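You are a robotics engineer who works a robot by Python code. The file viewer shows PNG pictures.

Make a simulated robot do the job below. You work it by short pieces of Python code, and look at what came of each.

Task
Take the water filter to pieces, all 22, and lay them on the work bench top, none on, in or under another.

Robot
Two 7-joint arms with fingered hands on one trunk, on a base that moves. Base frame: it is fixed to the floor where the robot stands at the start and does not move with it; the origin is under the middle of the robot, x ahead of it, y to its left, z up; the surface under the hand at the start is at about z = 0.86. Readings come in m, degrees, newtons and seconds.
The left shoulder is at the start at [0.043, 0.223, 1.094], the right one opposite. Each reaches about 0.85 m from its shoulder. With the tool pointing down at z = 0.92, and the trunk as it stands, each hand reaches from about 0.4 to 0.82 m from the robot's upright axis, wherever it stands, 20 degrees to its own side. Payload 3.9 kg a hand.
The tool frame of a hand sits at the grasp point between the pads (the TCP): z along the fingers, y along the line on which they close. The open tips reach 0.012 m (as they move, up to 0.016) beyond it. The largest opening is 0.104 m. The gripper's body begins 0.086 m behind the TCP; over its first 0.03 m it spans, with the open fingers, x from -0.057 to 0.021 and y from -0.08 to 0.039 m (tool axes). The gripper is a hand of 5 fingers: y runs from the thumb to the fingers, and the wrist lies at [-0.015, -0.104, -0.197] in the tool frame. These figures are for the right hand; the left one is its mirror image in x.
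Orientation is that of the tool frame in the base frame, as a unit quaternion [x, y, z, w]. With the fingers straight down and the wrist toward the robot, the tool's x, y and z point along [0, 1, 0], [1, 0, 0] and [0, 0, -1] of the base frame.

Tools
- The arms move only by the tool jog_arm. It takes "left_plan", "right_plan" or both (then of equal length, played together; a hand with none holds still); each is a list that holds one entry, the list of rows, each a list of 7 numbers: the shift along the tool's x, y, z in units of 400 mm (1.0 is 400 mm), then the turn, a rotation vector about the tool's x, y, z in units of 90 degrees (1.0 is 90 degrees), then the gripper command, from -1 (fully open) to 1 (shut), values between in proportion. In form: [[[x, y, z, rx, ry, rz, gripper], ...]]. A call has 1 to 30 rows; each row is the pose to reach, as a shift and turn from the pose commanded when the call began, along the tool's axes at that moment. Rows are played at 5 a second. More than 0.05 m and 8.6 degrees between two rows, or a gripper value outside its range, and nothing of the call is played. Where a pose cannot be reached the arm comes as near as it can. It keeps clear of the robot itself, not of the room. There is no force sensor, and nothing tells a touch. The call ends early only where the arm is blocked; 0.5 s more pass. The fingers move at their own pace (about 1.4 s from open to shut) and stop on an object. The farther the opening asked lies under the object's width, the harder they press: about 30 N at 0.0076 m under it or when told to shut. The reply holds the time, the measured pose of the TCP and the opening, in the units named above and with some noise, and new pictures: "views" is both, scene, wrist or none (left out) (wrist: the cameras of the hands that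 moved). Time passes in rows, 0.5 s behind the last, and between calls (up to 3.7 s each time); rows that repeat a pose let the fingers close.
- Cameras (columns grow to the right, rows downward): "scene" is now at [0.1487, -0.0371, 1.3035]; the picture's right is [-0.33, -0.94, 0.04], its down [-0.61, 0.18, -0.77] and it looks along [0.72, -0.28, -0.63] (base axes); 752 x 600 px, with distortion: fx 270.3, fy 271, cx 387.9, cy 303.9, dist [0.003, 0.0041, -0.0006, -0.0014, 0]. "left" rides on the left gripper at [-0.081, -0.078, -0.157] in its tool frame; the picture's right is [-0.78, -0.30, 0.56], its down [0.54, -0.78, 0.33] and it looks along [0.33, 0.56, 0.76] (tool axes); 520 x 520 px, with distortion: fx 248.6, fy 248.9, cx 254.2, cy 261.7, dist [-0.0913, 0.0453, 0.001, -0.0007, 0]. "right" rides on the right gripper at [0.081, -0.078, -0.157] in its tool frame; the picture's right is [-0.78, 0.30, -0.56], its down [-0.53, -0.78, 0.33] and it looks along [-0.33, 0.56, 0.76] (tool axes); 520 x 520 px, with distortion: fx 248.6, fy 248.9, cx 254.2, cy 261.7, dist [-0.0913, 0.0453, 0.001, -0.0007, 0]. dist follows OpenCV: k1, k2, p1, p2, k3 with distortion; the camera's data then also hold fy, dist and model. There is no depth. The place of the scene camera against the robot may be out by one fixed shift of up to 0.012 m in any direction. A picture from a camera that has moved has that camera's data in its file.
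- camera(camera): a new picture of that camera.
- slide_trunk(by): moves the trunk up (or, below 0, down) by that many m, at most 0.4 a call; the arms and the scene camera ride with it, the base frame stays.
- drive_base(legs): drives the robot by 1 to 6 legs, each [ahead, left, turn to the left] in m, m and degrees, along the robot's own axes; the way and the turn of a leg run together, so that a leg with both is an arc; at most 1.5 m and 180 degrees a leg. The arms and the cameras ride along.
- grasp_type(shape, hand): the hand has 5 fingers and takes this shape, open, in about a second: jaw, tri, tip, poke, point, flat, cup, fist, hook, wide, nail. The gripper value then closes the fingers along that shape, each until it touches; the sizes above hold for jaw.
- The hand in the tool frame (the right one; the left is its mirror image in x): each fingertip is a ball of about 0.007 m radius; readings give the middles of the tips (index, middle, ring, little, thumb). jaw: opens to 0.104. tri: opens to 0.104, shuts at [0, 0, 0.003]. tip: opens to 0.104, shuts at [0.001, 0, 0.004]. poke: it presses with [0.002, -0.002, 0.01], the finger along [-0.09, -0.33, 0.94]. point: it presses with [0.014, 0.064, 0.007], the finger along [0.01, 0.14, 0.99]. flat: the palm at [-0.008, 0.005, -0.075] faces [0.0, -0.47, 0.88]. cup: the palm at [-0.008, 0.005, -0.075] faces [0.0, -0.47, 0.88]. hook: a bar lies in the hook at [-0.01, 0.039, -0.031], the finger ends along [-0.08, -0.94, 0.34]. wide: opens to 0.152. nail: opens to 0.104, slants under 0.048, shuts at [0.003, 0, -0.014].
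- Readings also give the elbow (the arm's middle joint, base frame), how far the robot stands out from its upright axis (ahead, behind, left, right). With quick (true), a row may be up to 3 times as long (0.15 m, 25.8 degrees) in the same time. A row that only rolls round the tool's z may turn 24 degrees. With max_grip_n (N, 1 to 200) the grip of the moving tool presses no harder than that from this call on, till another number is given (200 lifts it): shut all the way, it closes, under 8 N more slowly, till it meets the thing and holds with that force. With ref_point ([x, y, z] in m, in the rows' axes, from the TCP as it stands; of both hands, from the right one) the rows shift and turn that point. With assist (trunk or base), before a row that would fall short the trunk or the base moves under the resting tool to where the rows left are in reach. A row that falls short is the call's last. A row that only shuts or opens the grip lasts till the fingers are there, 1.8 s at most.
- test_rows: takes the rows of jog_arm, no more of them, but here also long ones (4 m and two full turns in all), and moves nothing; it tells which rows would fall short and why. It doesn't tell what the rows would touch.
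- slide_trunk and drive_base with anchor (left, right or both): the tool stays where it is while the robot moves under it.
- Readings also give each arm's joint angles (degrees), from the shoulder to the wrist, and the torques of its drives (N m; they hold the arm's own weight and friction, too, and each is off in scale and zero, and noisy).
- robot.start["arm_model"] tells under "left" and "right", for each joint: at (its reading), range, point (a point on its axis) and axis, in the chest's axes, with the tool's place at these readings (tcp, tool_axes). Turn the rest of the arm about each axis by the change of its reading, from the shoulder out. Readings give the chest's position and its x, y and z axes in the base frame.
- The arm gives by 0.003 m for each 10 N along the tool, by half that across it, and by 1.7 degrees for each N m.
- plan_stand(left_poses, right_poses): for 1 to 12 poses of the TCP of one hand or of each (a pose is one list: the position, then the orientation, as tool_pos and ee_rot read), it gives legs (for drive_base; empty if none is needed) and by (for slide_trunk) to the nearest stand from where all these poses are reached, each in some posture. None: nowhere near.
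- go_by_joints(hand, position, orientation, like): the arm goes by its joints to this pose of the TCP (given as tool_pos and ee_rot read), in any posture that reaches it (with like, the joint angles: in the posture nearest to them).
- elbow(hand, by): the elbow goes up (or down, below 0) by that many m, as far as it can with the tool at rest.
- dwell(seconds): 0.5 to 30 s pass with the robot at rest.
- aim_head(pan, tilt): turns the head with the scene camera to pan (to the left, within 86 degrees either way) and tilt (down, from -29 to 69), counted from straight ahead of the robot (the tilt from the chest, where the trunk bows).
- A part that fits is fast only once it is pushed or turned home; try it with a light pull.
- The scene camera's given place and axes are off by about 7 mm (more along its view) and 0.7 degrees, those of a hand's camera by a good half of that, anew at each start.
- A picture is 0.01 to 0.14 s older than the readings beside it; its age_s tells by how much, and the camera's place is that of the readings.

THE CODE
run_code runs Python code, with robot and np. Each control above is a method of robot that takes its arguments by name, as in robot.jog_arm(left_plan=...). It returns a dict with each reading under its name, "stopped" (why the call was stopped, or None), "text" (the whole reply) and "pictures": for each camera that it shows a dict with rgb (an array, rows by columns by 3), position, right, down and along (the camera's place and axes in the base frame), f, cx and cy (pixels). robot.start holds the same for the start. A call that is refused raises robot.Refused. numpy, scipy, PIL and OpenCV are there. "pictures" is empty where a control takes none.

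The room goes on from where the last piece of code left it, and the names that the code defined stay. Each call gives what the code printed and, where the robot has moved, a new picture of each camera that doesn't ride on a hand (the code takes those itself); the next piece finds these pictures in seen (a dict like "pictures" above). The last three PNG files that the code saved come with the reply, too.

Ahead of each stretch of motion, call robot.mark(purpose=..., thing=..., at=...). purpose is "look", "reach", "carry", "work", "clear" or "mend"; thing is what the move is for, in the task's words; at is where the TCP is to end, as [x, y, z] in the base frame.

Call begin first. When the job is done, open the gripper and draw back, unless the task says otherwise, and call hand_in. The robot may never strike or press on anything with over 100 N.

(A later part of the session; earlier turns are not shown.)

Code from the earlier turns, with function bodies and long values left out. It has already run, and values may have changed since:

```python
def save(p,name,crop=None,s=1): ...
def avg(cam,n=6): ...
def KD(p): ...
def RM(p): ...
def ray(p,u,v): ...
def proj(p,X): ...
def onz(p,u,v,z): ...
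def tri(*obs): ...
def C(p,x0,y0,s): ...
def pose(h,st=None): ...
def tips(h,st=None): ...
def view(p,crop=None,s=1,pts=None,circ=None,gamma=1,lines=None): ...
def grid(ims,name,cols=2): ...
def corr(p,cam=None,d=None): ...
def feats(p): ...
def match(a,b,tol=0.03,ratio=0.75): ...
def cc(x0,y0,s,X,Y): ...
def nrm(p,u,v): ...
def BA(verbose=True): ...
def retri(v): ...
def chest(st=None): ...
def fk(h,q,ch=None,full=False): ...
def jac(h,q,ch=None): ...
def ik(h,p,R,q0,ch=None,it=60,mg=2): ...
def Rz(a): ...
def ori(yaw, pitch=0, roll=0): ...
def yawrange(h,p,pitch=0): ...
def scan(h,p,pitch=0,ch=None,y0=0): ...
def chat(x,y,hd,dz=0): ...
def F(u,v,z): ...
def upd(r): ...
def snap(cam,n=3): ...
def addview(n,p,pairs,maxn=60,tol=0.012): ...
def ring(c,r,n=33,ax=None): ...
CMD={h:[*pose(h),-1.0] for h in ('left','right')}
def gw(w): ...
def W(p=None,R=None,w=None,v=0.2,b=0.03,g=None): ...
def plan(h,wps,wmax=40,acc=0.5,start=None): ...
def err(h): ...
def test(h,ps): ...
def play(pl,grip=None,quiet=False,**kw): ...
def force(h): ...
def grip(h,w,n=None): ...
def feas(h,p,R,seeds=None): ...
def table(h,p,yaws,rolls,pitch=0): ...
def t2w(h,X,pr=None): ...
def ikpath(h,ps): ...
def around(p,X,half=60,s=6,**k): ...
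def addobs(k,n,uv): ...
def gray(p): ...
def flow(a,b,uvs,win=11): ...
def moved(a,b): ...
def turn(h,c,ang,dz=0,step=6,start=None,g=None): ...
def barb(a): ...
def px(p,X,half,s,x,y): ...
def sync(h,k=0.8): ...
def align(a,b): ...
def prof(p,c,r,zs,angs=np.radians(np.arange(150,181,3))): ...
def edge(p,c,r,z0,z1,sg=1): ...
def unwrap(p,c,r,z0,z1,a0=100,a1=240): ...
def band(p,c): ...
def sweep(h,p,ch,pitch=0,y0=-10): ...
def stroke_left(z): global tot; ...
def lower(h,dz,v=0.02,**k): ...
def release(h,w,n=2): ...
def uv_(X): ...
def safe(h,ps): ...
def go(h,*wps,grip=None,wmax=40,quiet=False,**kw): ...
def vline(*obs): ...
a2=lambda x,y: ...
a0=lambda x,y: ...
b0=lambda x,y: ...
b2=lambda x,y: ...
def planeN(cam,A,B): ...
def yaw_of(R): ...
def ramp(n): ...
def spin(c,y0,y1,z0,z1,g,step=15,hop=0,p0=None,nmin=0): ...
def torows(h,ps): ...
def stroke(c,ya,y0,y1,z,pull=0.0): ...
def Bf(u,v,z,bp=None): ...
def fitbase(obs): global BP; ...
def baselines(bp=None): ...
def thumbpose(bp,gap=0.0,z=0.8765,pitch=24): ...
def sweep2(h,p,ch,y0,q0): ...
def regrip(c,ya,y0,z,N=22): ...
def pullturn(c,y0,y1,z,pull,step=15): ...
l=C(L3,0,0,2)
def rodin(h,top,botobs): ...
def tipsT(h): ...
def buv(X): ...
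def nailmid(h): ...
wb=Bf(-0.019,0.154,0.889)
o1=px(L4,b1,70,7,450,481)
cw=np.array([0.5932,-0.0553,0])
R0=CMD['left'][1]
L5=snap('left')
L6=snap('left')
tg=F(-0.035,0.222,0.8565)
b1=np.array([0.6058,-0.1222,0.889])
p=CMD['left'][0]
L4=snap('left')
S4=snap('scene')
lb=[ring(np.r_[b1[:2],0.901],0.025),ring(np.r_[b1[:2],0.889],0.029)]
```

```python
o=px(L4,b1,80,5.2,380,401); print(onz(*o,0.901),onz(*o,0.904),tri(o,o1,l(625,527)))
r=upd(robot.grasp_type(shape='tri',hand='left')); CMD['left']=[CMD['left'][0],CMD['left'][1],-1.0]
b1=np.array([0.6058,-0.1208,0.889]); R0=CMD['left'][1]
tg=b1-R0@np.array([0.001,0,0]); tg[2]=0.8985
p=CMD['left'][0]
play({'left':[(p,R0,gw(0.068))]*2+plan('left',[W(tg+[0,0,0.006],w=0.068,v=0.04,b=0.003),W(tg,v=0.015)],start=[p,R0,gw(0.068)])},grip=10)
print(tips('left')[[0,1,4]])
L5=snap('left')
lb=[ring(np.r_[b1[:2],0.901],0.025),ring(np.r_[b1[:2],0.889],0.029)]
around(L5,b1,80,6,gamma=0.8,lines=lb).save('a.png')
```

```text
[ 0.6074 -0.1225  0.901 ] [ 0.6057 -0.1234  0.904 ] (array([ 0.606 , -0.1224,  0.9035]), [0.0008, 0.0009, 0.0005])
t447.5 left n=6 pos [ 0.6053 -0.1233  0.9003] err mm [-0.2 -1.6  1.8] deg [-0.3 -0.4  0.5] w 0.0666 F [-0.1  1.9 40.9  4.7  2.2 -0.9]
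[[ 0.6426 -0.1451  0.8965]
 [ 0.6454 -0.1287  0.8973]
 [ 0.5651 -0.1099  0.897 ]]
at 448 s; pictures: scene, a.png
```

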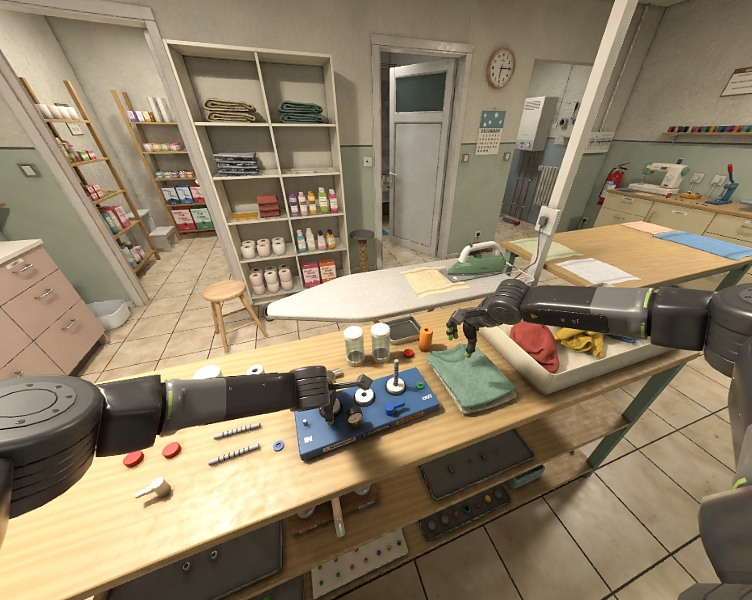

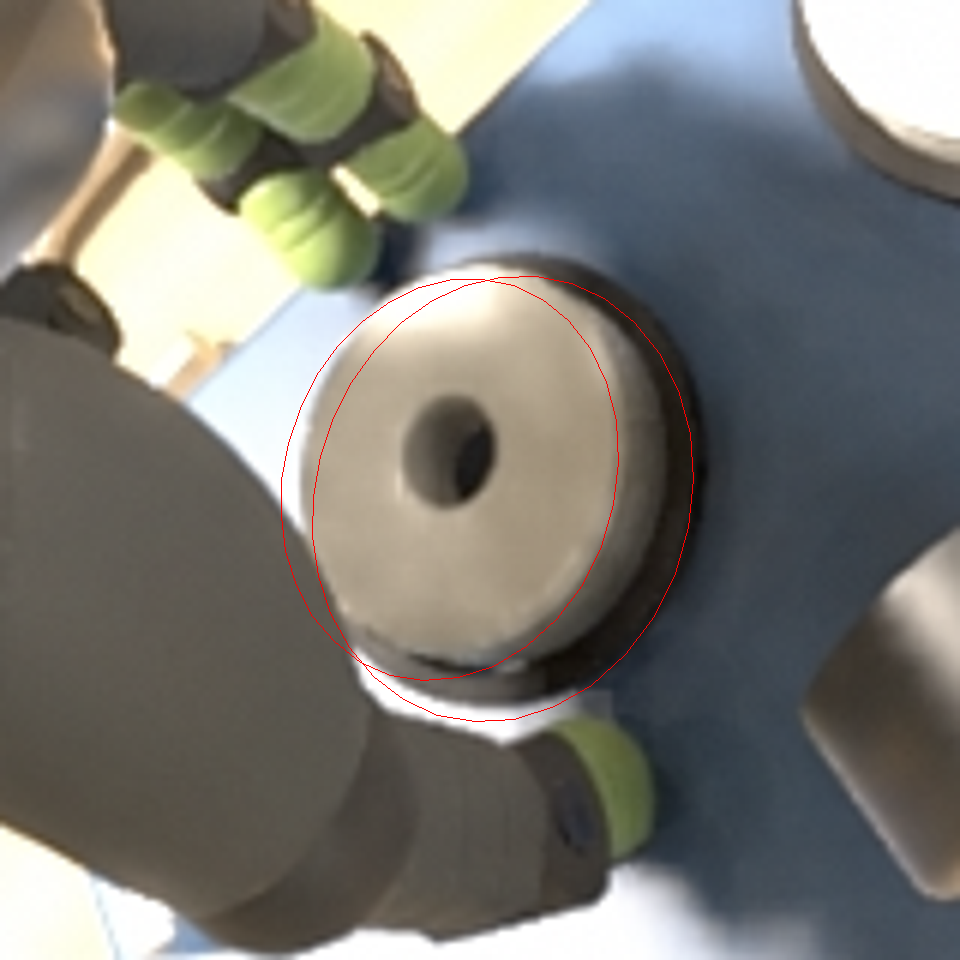

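```python
grip('left',0.0,10)
print(tips('left')[[0,1,4]], np.linalg.norm(tips('left')[[0,1,4],:2]-[0.606,-0.1225],axis=1))
L6=snap('left')
robot.mark(purpose='work',thing='first O-ring',at=[float(x) for x in CMD['left'][0]+[0,0,0.025]])
lower('left',-0.008,v=0.012)
print(tips('left')[[0,1,4]], np.linalg.norm(tips('left')[[0,1,4],:2]-[0.606,-0.1225],axis=1))
L4=snap('left'); S4=snap('scene')
grid([around(L6,b1,70,6,gamma=0.7),around(L4,b1,70,6,gamma=0.7)],'a.png',2)
```

```text
t448.3 left n=1 pos [ 0.6062 -0.1223  0.9024] err mm [ 0.7 -0.6  3.9] deg [-0.2 -0.1  0.5] w 0.0563 F [ 1.1  3.9 41.6  4.5  2.6 -1.2]
[[ 0.6345 -0.1405  0.899 ]
 [ 0.6416 -0.1247  0.8994]
 [ 0.5704 -0.11    0.8993]] [0.0337 0.0356 0.0378]
t449.6 left n=4 pos [ 0.6058 -0.1221  0.9065] err mm [ 0.3 -0.4  0. ] deg [-0.1 -0.1  0.5] w 0.0435 F [-4.8 11.1 56.3  3.7  1.5 -1.4]
[[ 0.6302 -0.1403  0.9021]
 [ 0.6367 -0.1249  0.9022]
 [ 0.5787 -0.1122  0.9036]] [0.0301 0.0307 0.0292]
at 450 s; pictures: scene, a.png
```

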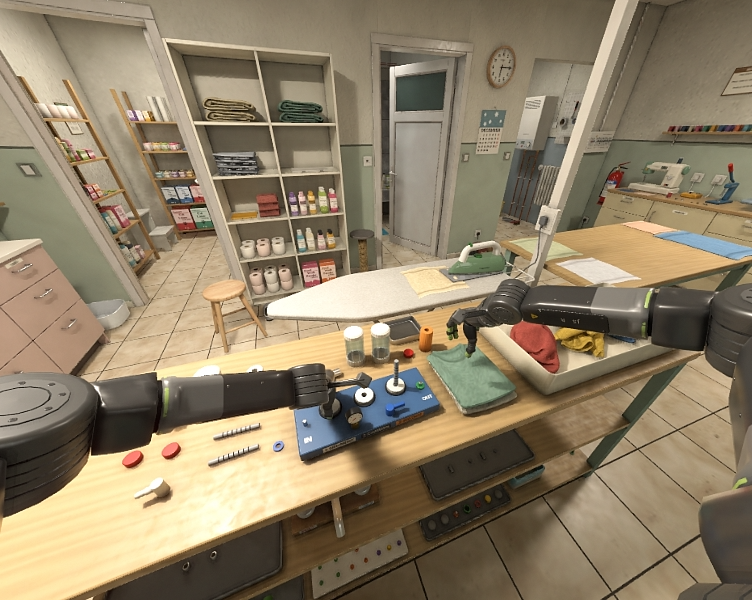

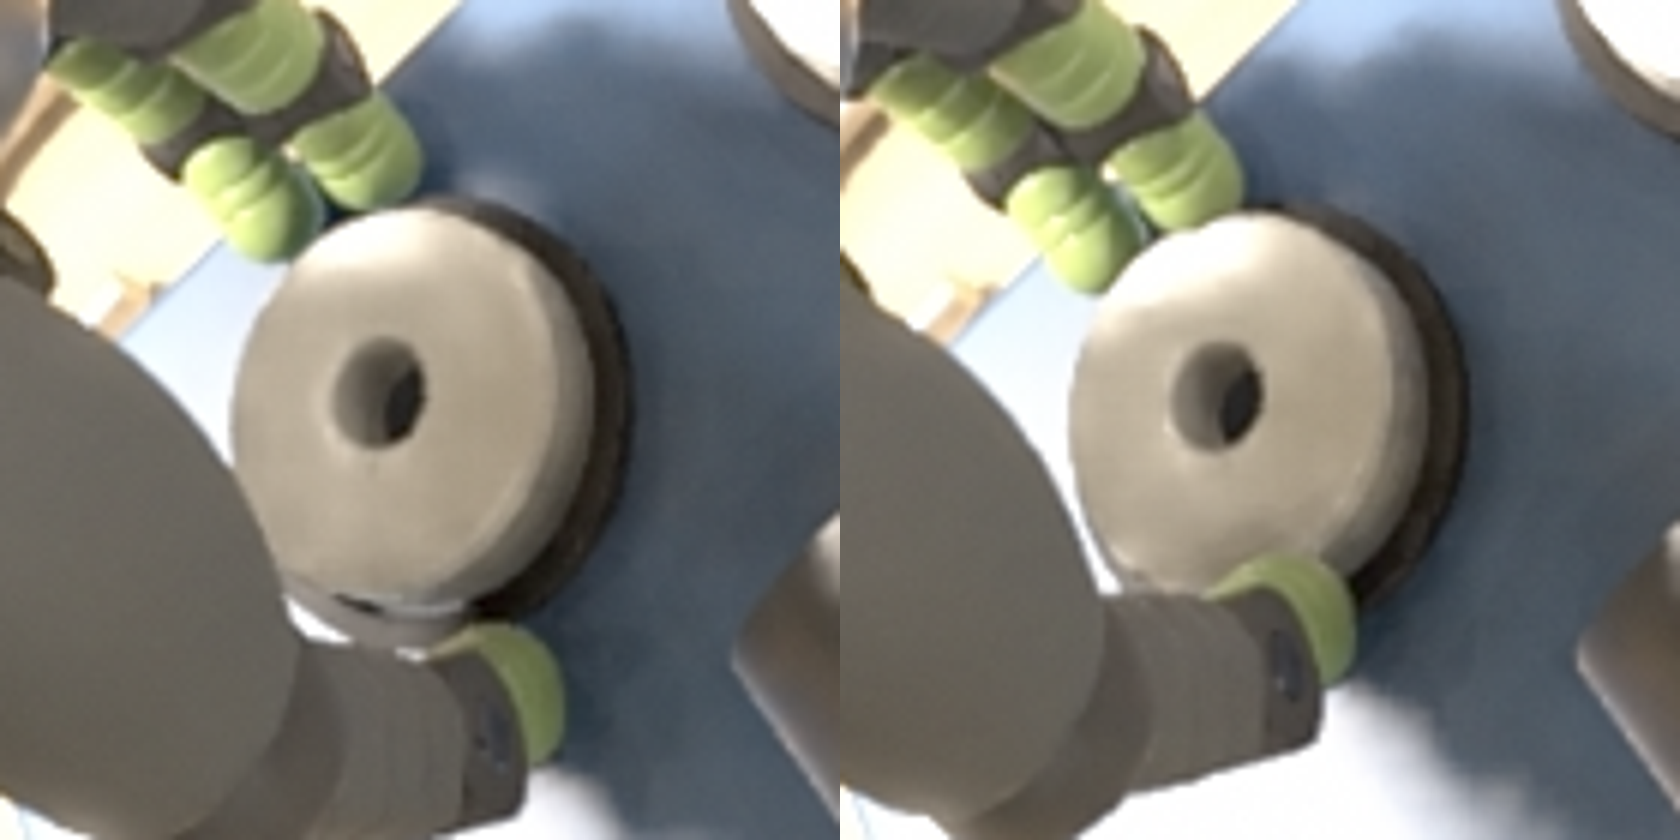

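```python
robot.mark(purpose='mend',thing='first O-ring',at=[0.606,-0.1225,0.885])
p,R0,_=CMD['left']
play({'left':[(p,R0,gw(0.066)),(p+[0,0,0.004],R0,gw(0.066)),(p+[0,0,0.010],R0,gw(0.066))]},quiet=True)
r=upd(robot.grasp_type(shape='nail',hand='left')); CMD['left']=[CMD['left'][0],CMD['left'][1],-1.0]
b1=np.array([0.606,-0.1222,0.889])
tg=b1-R0@np.array([-0.0015,0,0])+[0,0.001,0]; tg[2]=0.908
p=CMD['left'][0]
play({'left':[(p,R0,gw(0.055))]*3+[(p*0.5+tg*0.5,R0,gw(0.055)),(tg,R0,gw(0.055))]},grip=10)
print(tipsT('left')[[0,4]],tips('left')[[0,4]])
L5=snap('left')
around(L5,b1,80,10,gamma=0.8).save('a.png')
```

```text
t455.0 left n=5 pos [ 0.6072 -0.12    0.9093] err mm [ 0.7 -0.2  1.3] deg [-0.2  0.   0.5] w 0.0549 F [-3.   8.8 49.8  3.6  1.4 -1.3]
[[ 0.0004  0.0342 -0.0091]
 [-0.0001 -0.0357 -0.0087]] [[ 0.6396 -0.131   0.9184]
 [ 0.5735 -0.1081  0.918 ]]
at 455 s; pictures: scene, a.png
```

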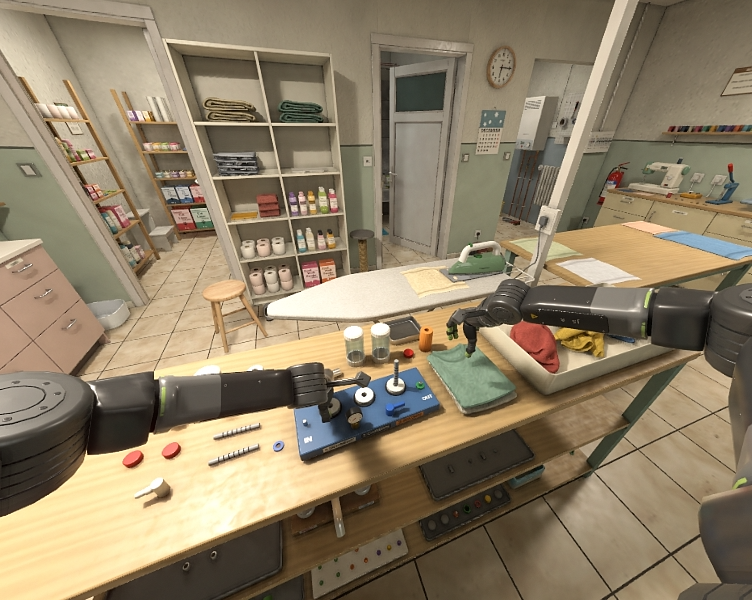

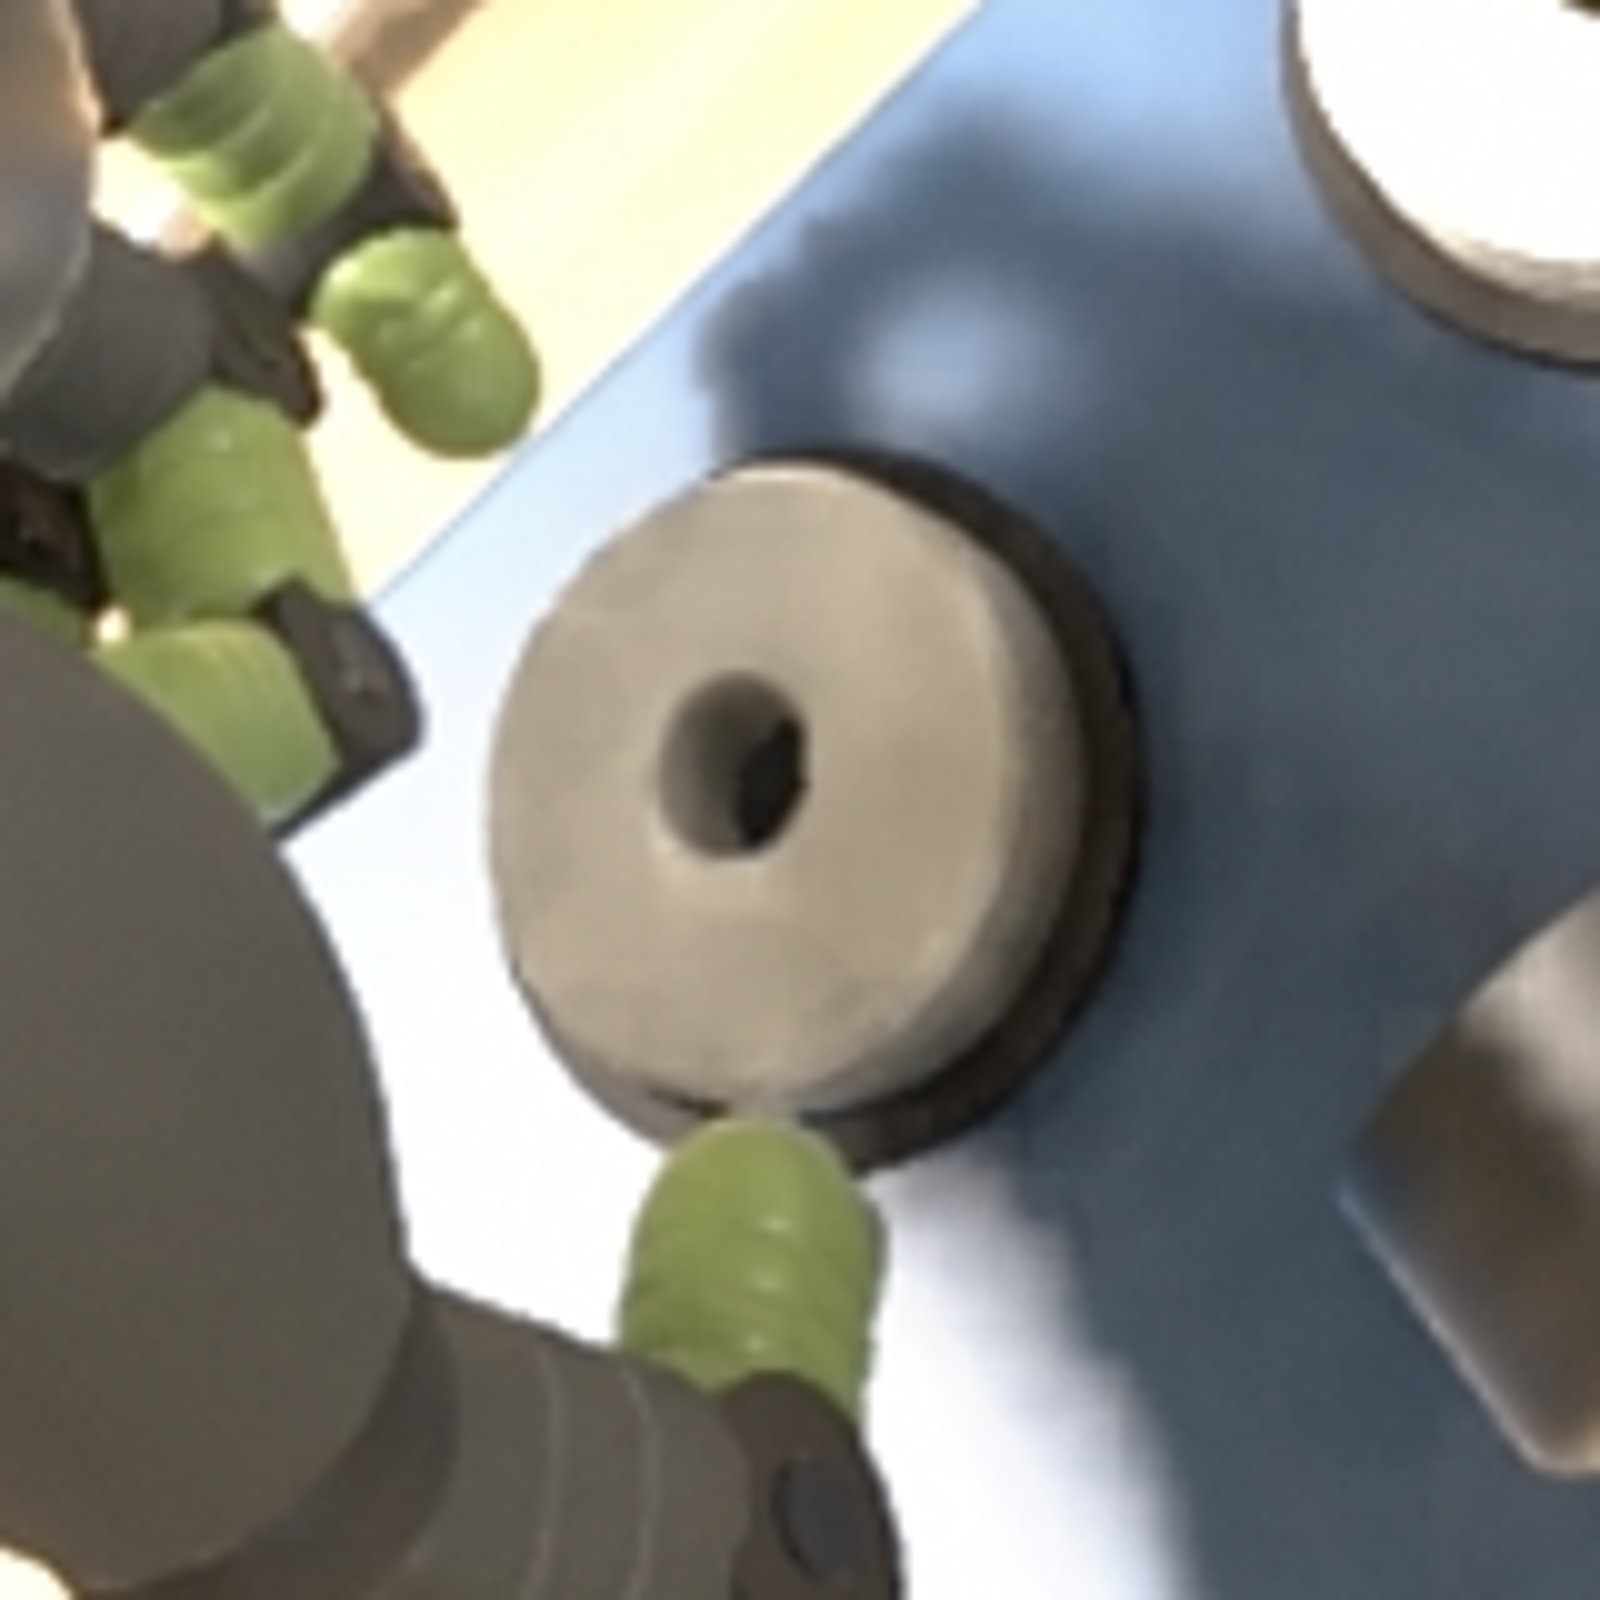

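```python
p=CMD['left'][0]; tg=p+[0,-0.002,0]; tg[2]=0.8855
go('left',W(tg+[0,0,0.012],v=0.04,b=0.003),W(tg,v=0.015))
def rad(h,c,i=(0,4)):
    t=tips(h)[list(i)]; return t[:,2].round(4), np.linalg.norm(t[:,:2]-c[:2],axis=1).round(4)
cb=np.array([0.6064,-0.1224]); print(rad('left',cb))
L5=snap('left')
p,R,_=CMD['left']
play({'left':[(p-[0,0,0.001],R,1.0)]*4},grip=5)
print(rad('left',cb),tipsT('left')[[0,4]])
L6=snap('left')
grid([around(L5,b1,70,6,gamma=0.7),around(L6,b1,70,6,gamma=0.7)],'a.png',2)
```

```text
t456.4 left n=6 pos [ 0.607  -0.1215  0.8885] err mm [0.5 0.3 3. ] deg [-0.2  0.   0.5] w 0.055 F [-0.8  4.9 40.9  4.   2.2 -1.2]
(array([0.8976, 0.8985]), array([0.0345, 0.036 ]))
t457.6 left n=4 pos [ 0.6079 -0.121   0.8894] err mm [1.4 0.8 4.9] deg [-0.3 -0.   0.5] w 0.0525 F [-3.6  7.6 40.5  3.3  1.6 -1.3]
(array([0.9008, 0.9018]), array([0.0327, 0.0327])) [[-0.0002  0.0317 -0.0113]
 [-0.0006 -0.0336 -0.0125]]
at 458 s; pictures: scene, a.png
```

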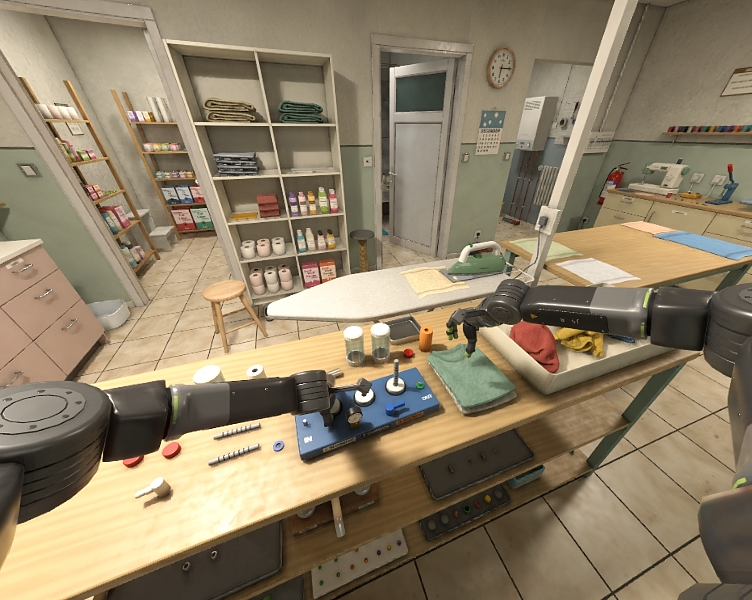

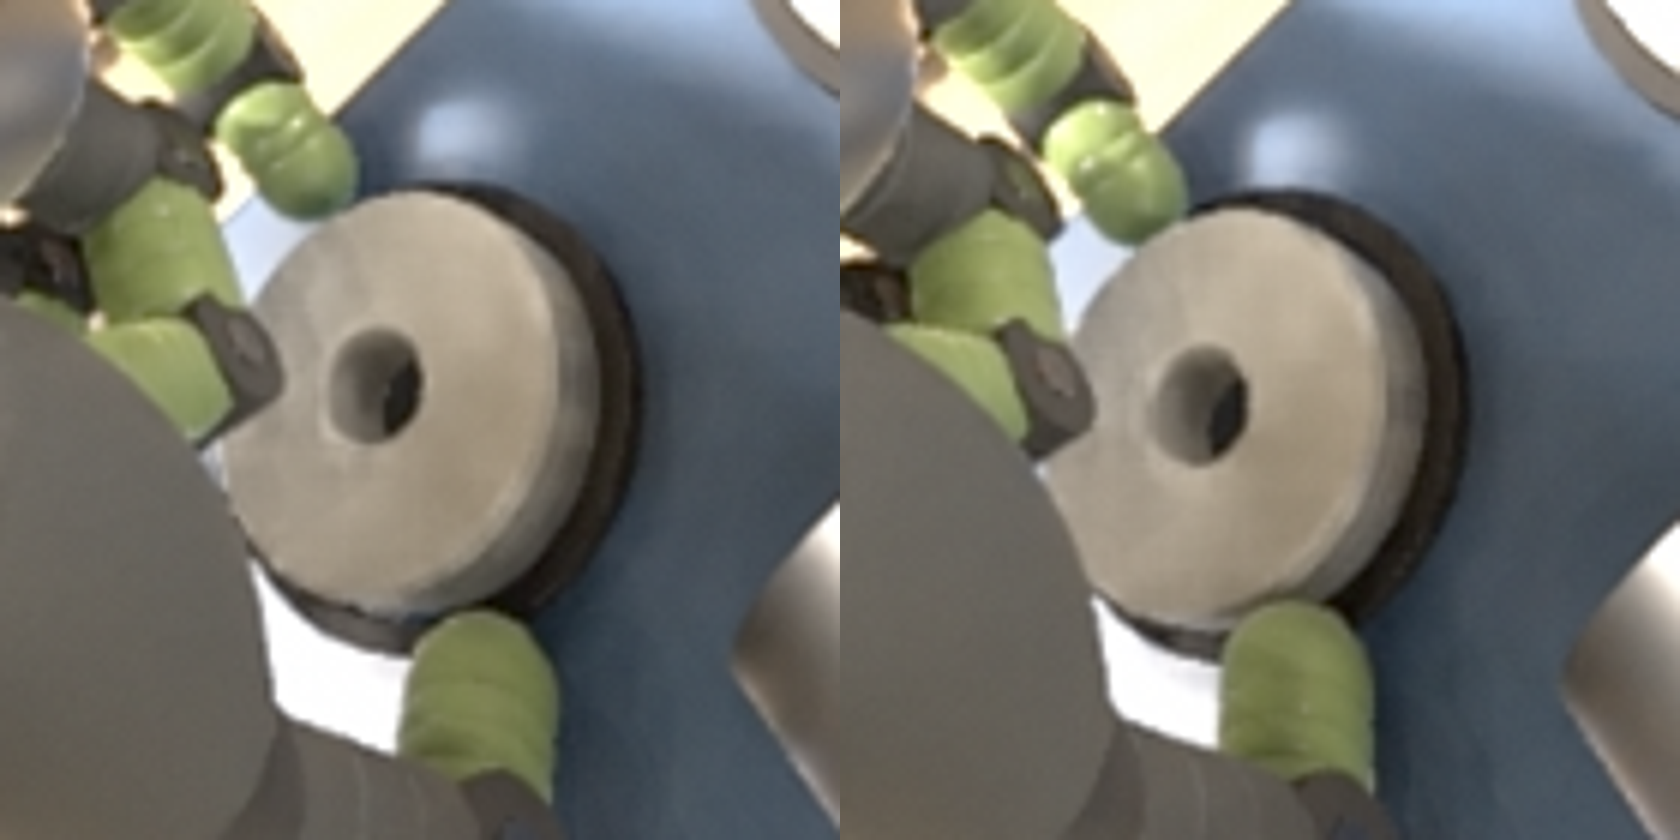

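```python
lower('left',-0.009,v=0.012)
print(rad('left',cb),tipsT('left')[[0,4]])
L4=snap('left')
grid([around(L6,b1,70,6,gamma=0.7),around(L4,b1,70,6,gamma=0.7)],'a.png',2)
```

```text
t458.9 left n=4 pos [ 0.6062 -0.1217  0.893 ] err mm [-0.3  0.1 -0.5] deg [-0.1  0.1  0.5] w 0.0528 F [-2.4  6.8 51.7  4.4  2.1 -1.5]
(array([0.9032, 0.9039]), array([0.0304, 0.0336])) [[ 0.0004  0.0308 -0.0102]
 [ 0.0001 -0.0332 -0.0109]]
at 459 s; pictures: scene, a.png
```

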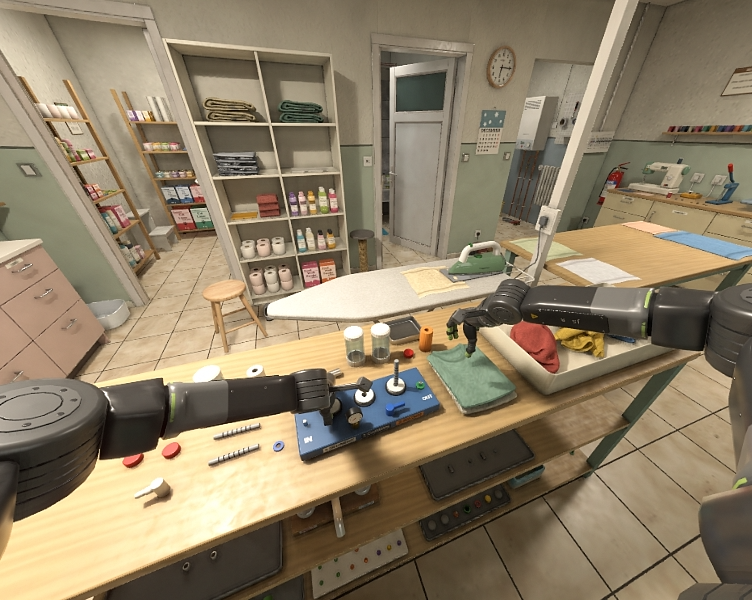

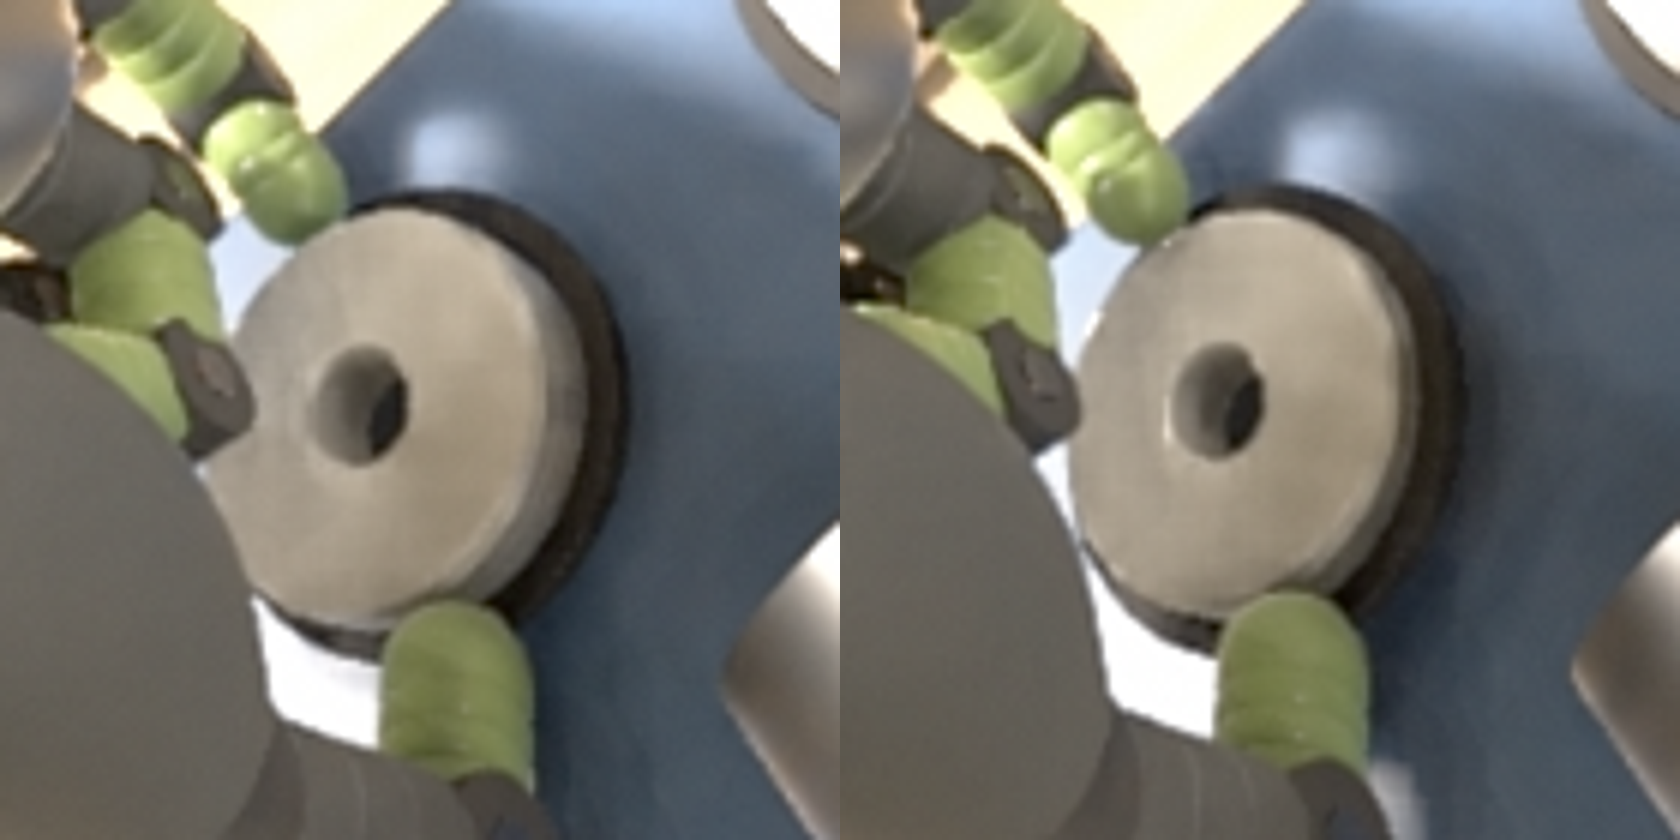

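```python
lower('left',-0.018,v=0.015)
print(rad('left',cb),tipsT('left')[[0,4]])
L4=snap('left'); S4=snap('scene')
grid([around(L4,b1,70,6,gamma=0.7),around(S4,b1,35,12)],'a.png',2)
```

```text
t460.7 left n=7 pos [ 0.6073 -0.1219  0.9111] err mm [ 0.8 -0.1 -0.4] deg [-0.2  0.   0.5] w 0.0528 F [-3.3  7.4 50.7  4.3  1.6 -1.2]
(array([0.9213, 0.922 ]), array([0.0315, 0.0325])) [[ 0.0004  0.0308 -0.0102]
 [ 0.0001 -0.0332 -0.0109]]
at 461 s; pictures: scene, a.png
```

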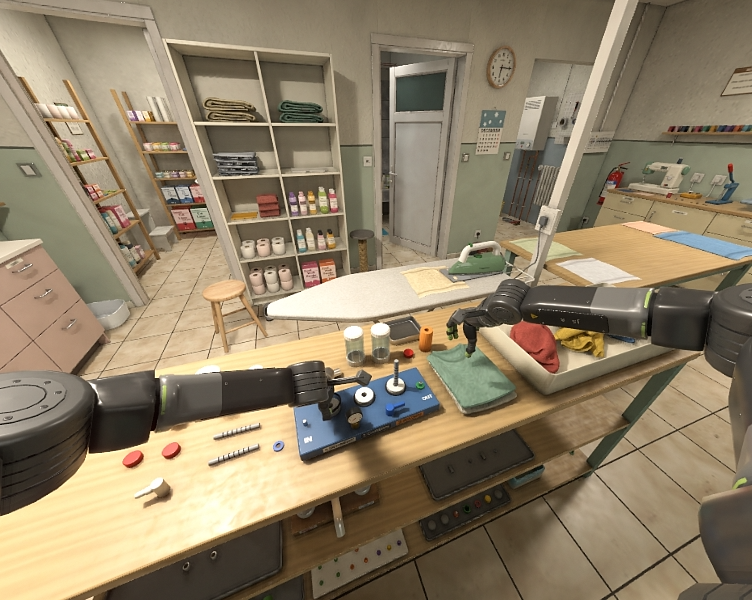

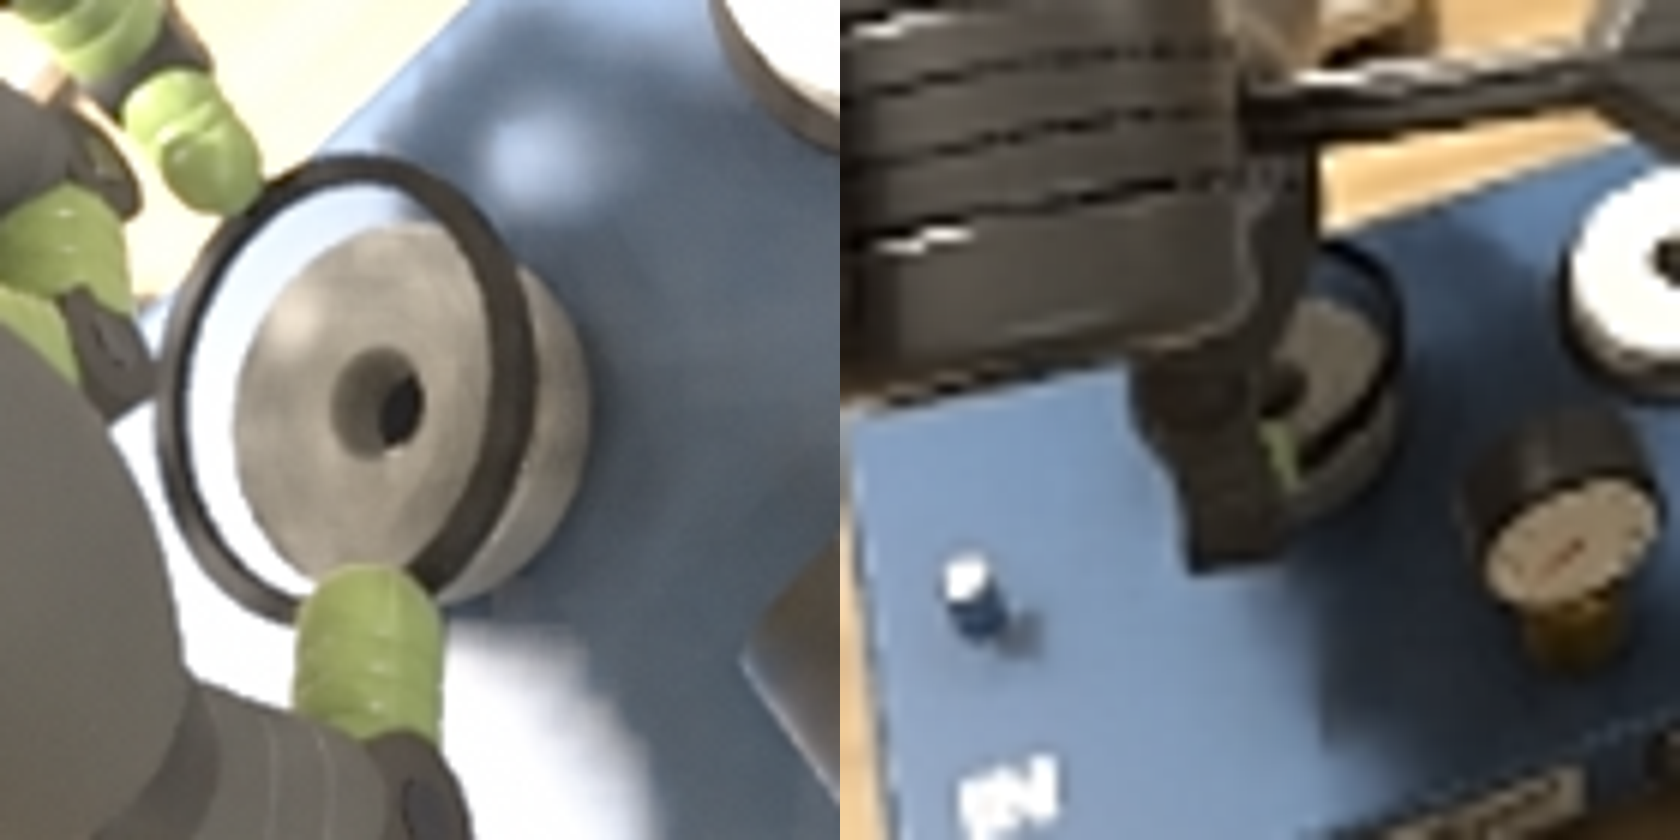

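```python
tg=F(-0.112,0.228,0.8622)
robot.mark(purpose='carry',thing='first O-ring',at=[float(x) for x in tg])
p=CMD['left'][0]
go('left',W(p+[-0.003,0.005,0.012],v=0.05,b=0.008),W(tg+[0.005,-0.005,0.055],v=0.1,b=0.025),W(tg+[0,0,0.008],v=0.06,b=0.004),W(tg,v=0.02))
print(tips('left')[[0,4]])
L4=snap('left'); S4=snap('scene')
grid([around(L4,tg+[0,0,0.006],70,6,gamma=1.3),view(S4,(190,370,380,520),5.2)],'a.png',2)
```

```text
t464.2 left n=16 pos [0.5193 0.0408 0.8618] err mm [ 0.8  0.7 -0.4] deg [-0.2  0.   0.5] w 0.053 F [11.6  8.  46.4  4.   6.1 -3.2]
[[0.5485 0.0297 0.8734]
 [0.4893 0.0505 0.8733]]
at 464 s; pictures: scene, a.png
```

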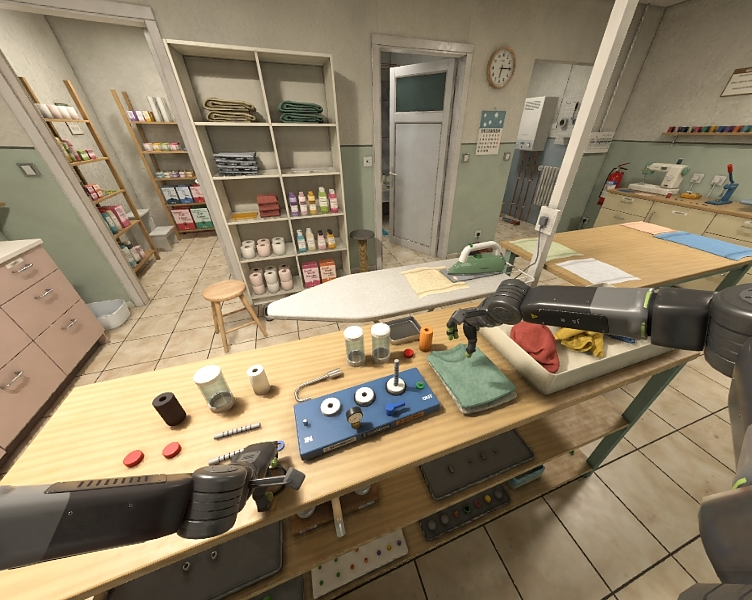

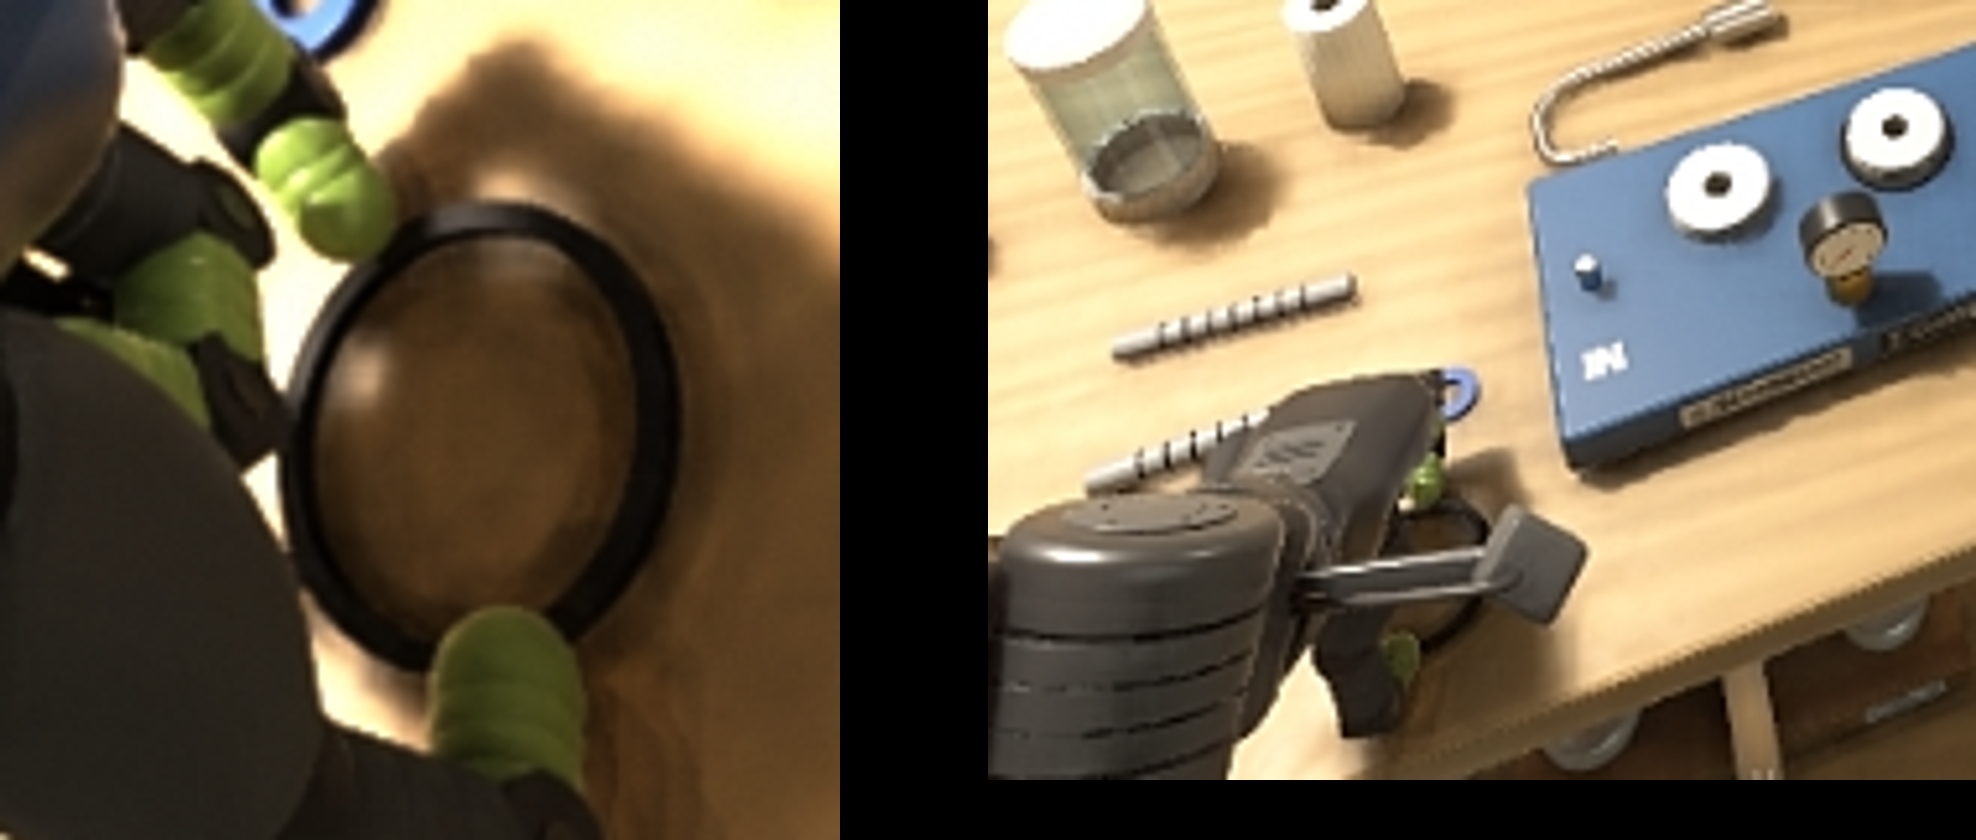

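```python
def ringoff(h):
    p,R,_=CMD[h]
    play({h:[(p+[0,0,0.001],R,gw(0.057)),(p+[0,0,0.003],R,gw(0.060)),(p+[0,0,0.005],R,gw(0.060))]},quiet=True,grip=10)
robot.mark(purpose='clear',thing='first O-ring',at=[float(x) for x in CMD['left'][0]+[0,0,0.04]])
ringoff('left')
b2=np.array([0.5942,-0.2122,0.889])
robot.mark(purpose='reach',thing='second O-ring',at=[float(x) for x in b2])
p=CMD['left'][0]
go('left',W(p+[0,0,0.04],v=0.08,b=0.02),W(F(-0.02,0.16,0.985),ori(-12),v=0.18,b=0.04),W(b2+[0,0,0.085],ori(-3),w=0.0555,v=0.16,b=0.02),W(b2+[0,0,0.02],v=0.08))
print(tipsT('left')[[0,4]])
L4=snap('left'); S4=snap('scene')
lb=[ring(np.r_[b2[:2],0.9035],0.0245),ring(np.r_[b2[:2],0.9035],0.0065)]
grid([around(L4,b2,90,4.7,gamma=0.9,lines=lb),view(S4,(230,360,440,520),4.7,lines=lb)],'a.png',2)
for nm,X in dict(r3=Bf(0,-0.0887,0.886),gw=Bf(-0.018,-0.156,0.883),valve=Bf(-0.065,-0.0455,0.905)).items(): print(nm,scan('left',X,y0=-40)[0],scan('left',X+[0,0,0.05],y0=-40)[0])
for uv in [(-0.12,0.39),(-0.12,0.12),(-0.11,0.0)]: print(uv,scan('right',F(*uv,0.86),y0=20)[0])
```

```text
t468.9 left n=16 pos [ 0.5955 -0.2101  0.9095] err mm [1.3 2.1 0.5] deg [-0.2  0.1  0.2] w 0.0562 F [ 5.4 -2.3 42.2  3.2  1.3 -0.3]
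[[-0.0001  0.0352 -0.0082]
 [ 0.0007 -0.0355 -0.0095]]
r3 [] [[-50, -40]]
gw [] []
valve [[-70, 0]] [[-70, 10]]
(-0.12, 0.39) [[30, 50]]
(-0.12, 0.12) [[-160, 60]]
code6:27: RuntimeWarning: divide by zero encountered in scalar divide
  dq*=min(1,15/np.abs(dq).max()); q=np.clip(q+dq,lo,hi)
(-0.11, 0.0) [[-160, 50]]
at 469 s; pictures: scene, a.png
```

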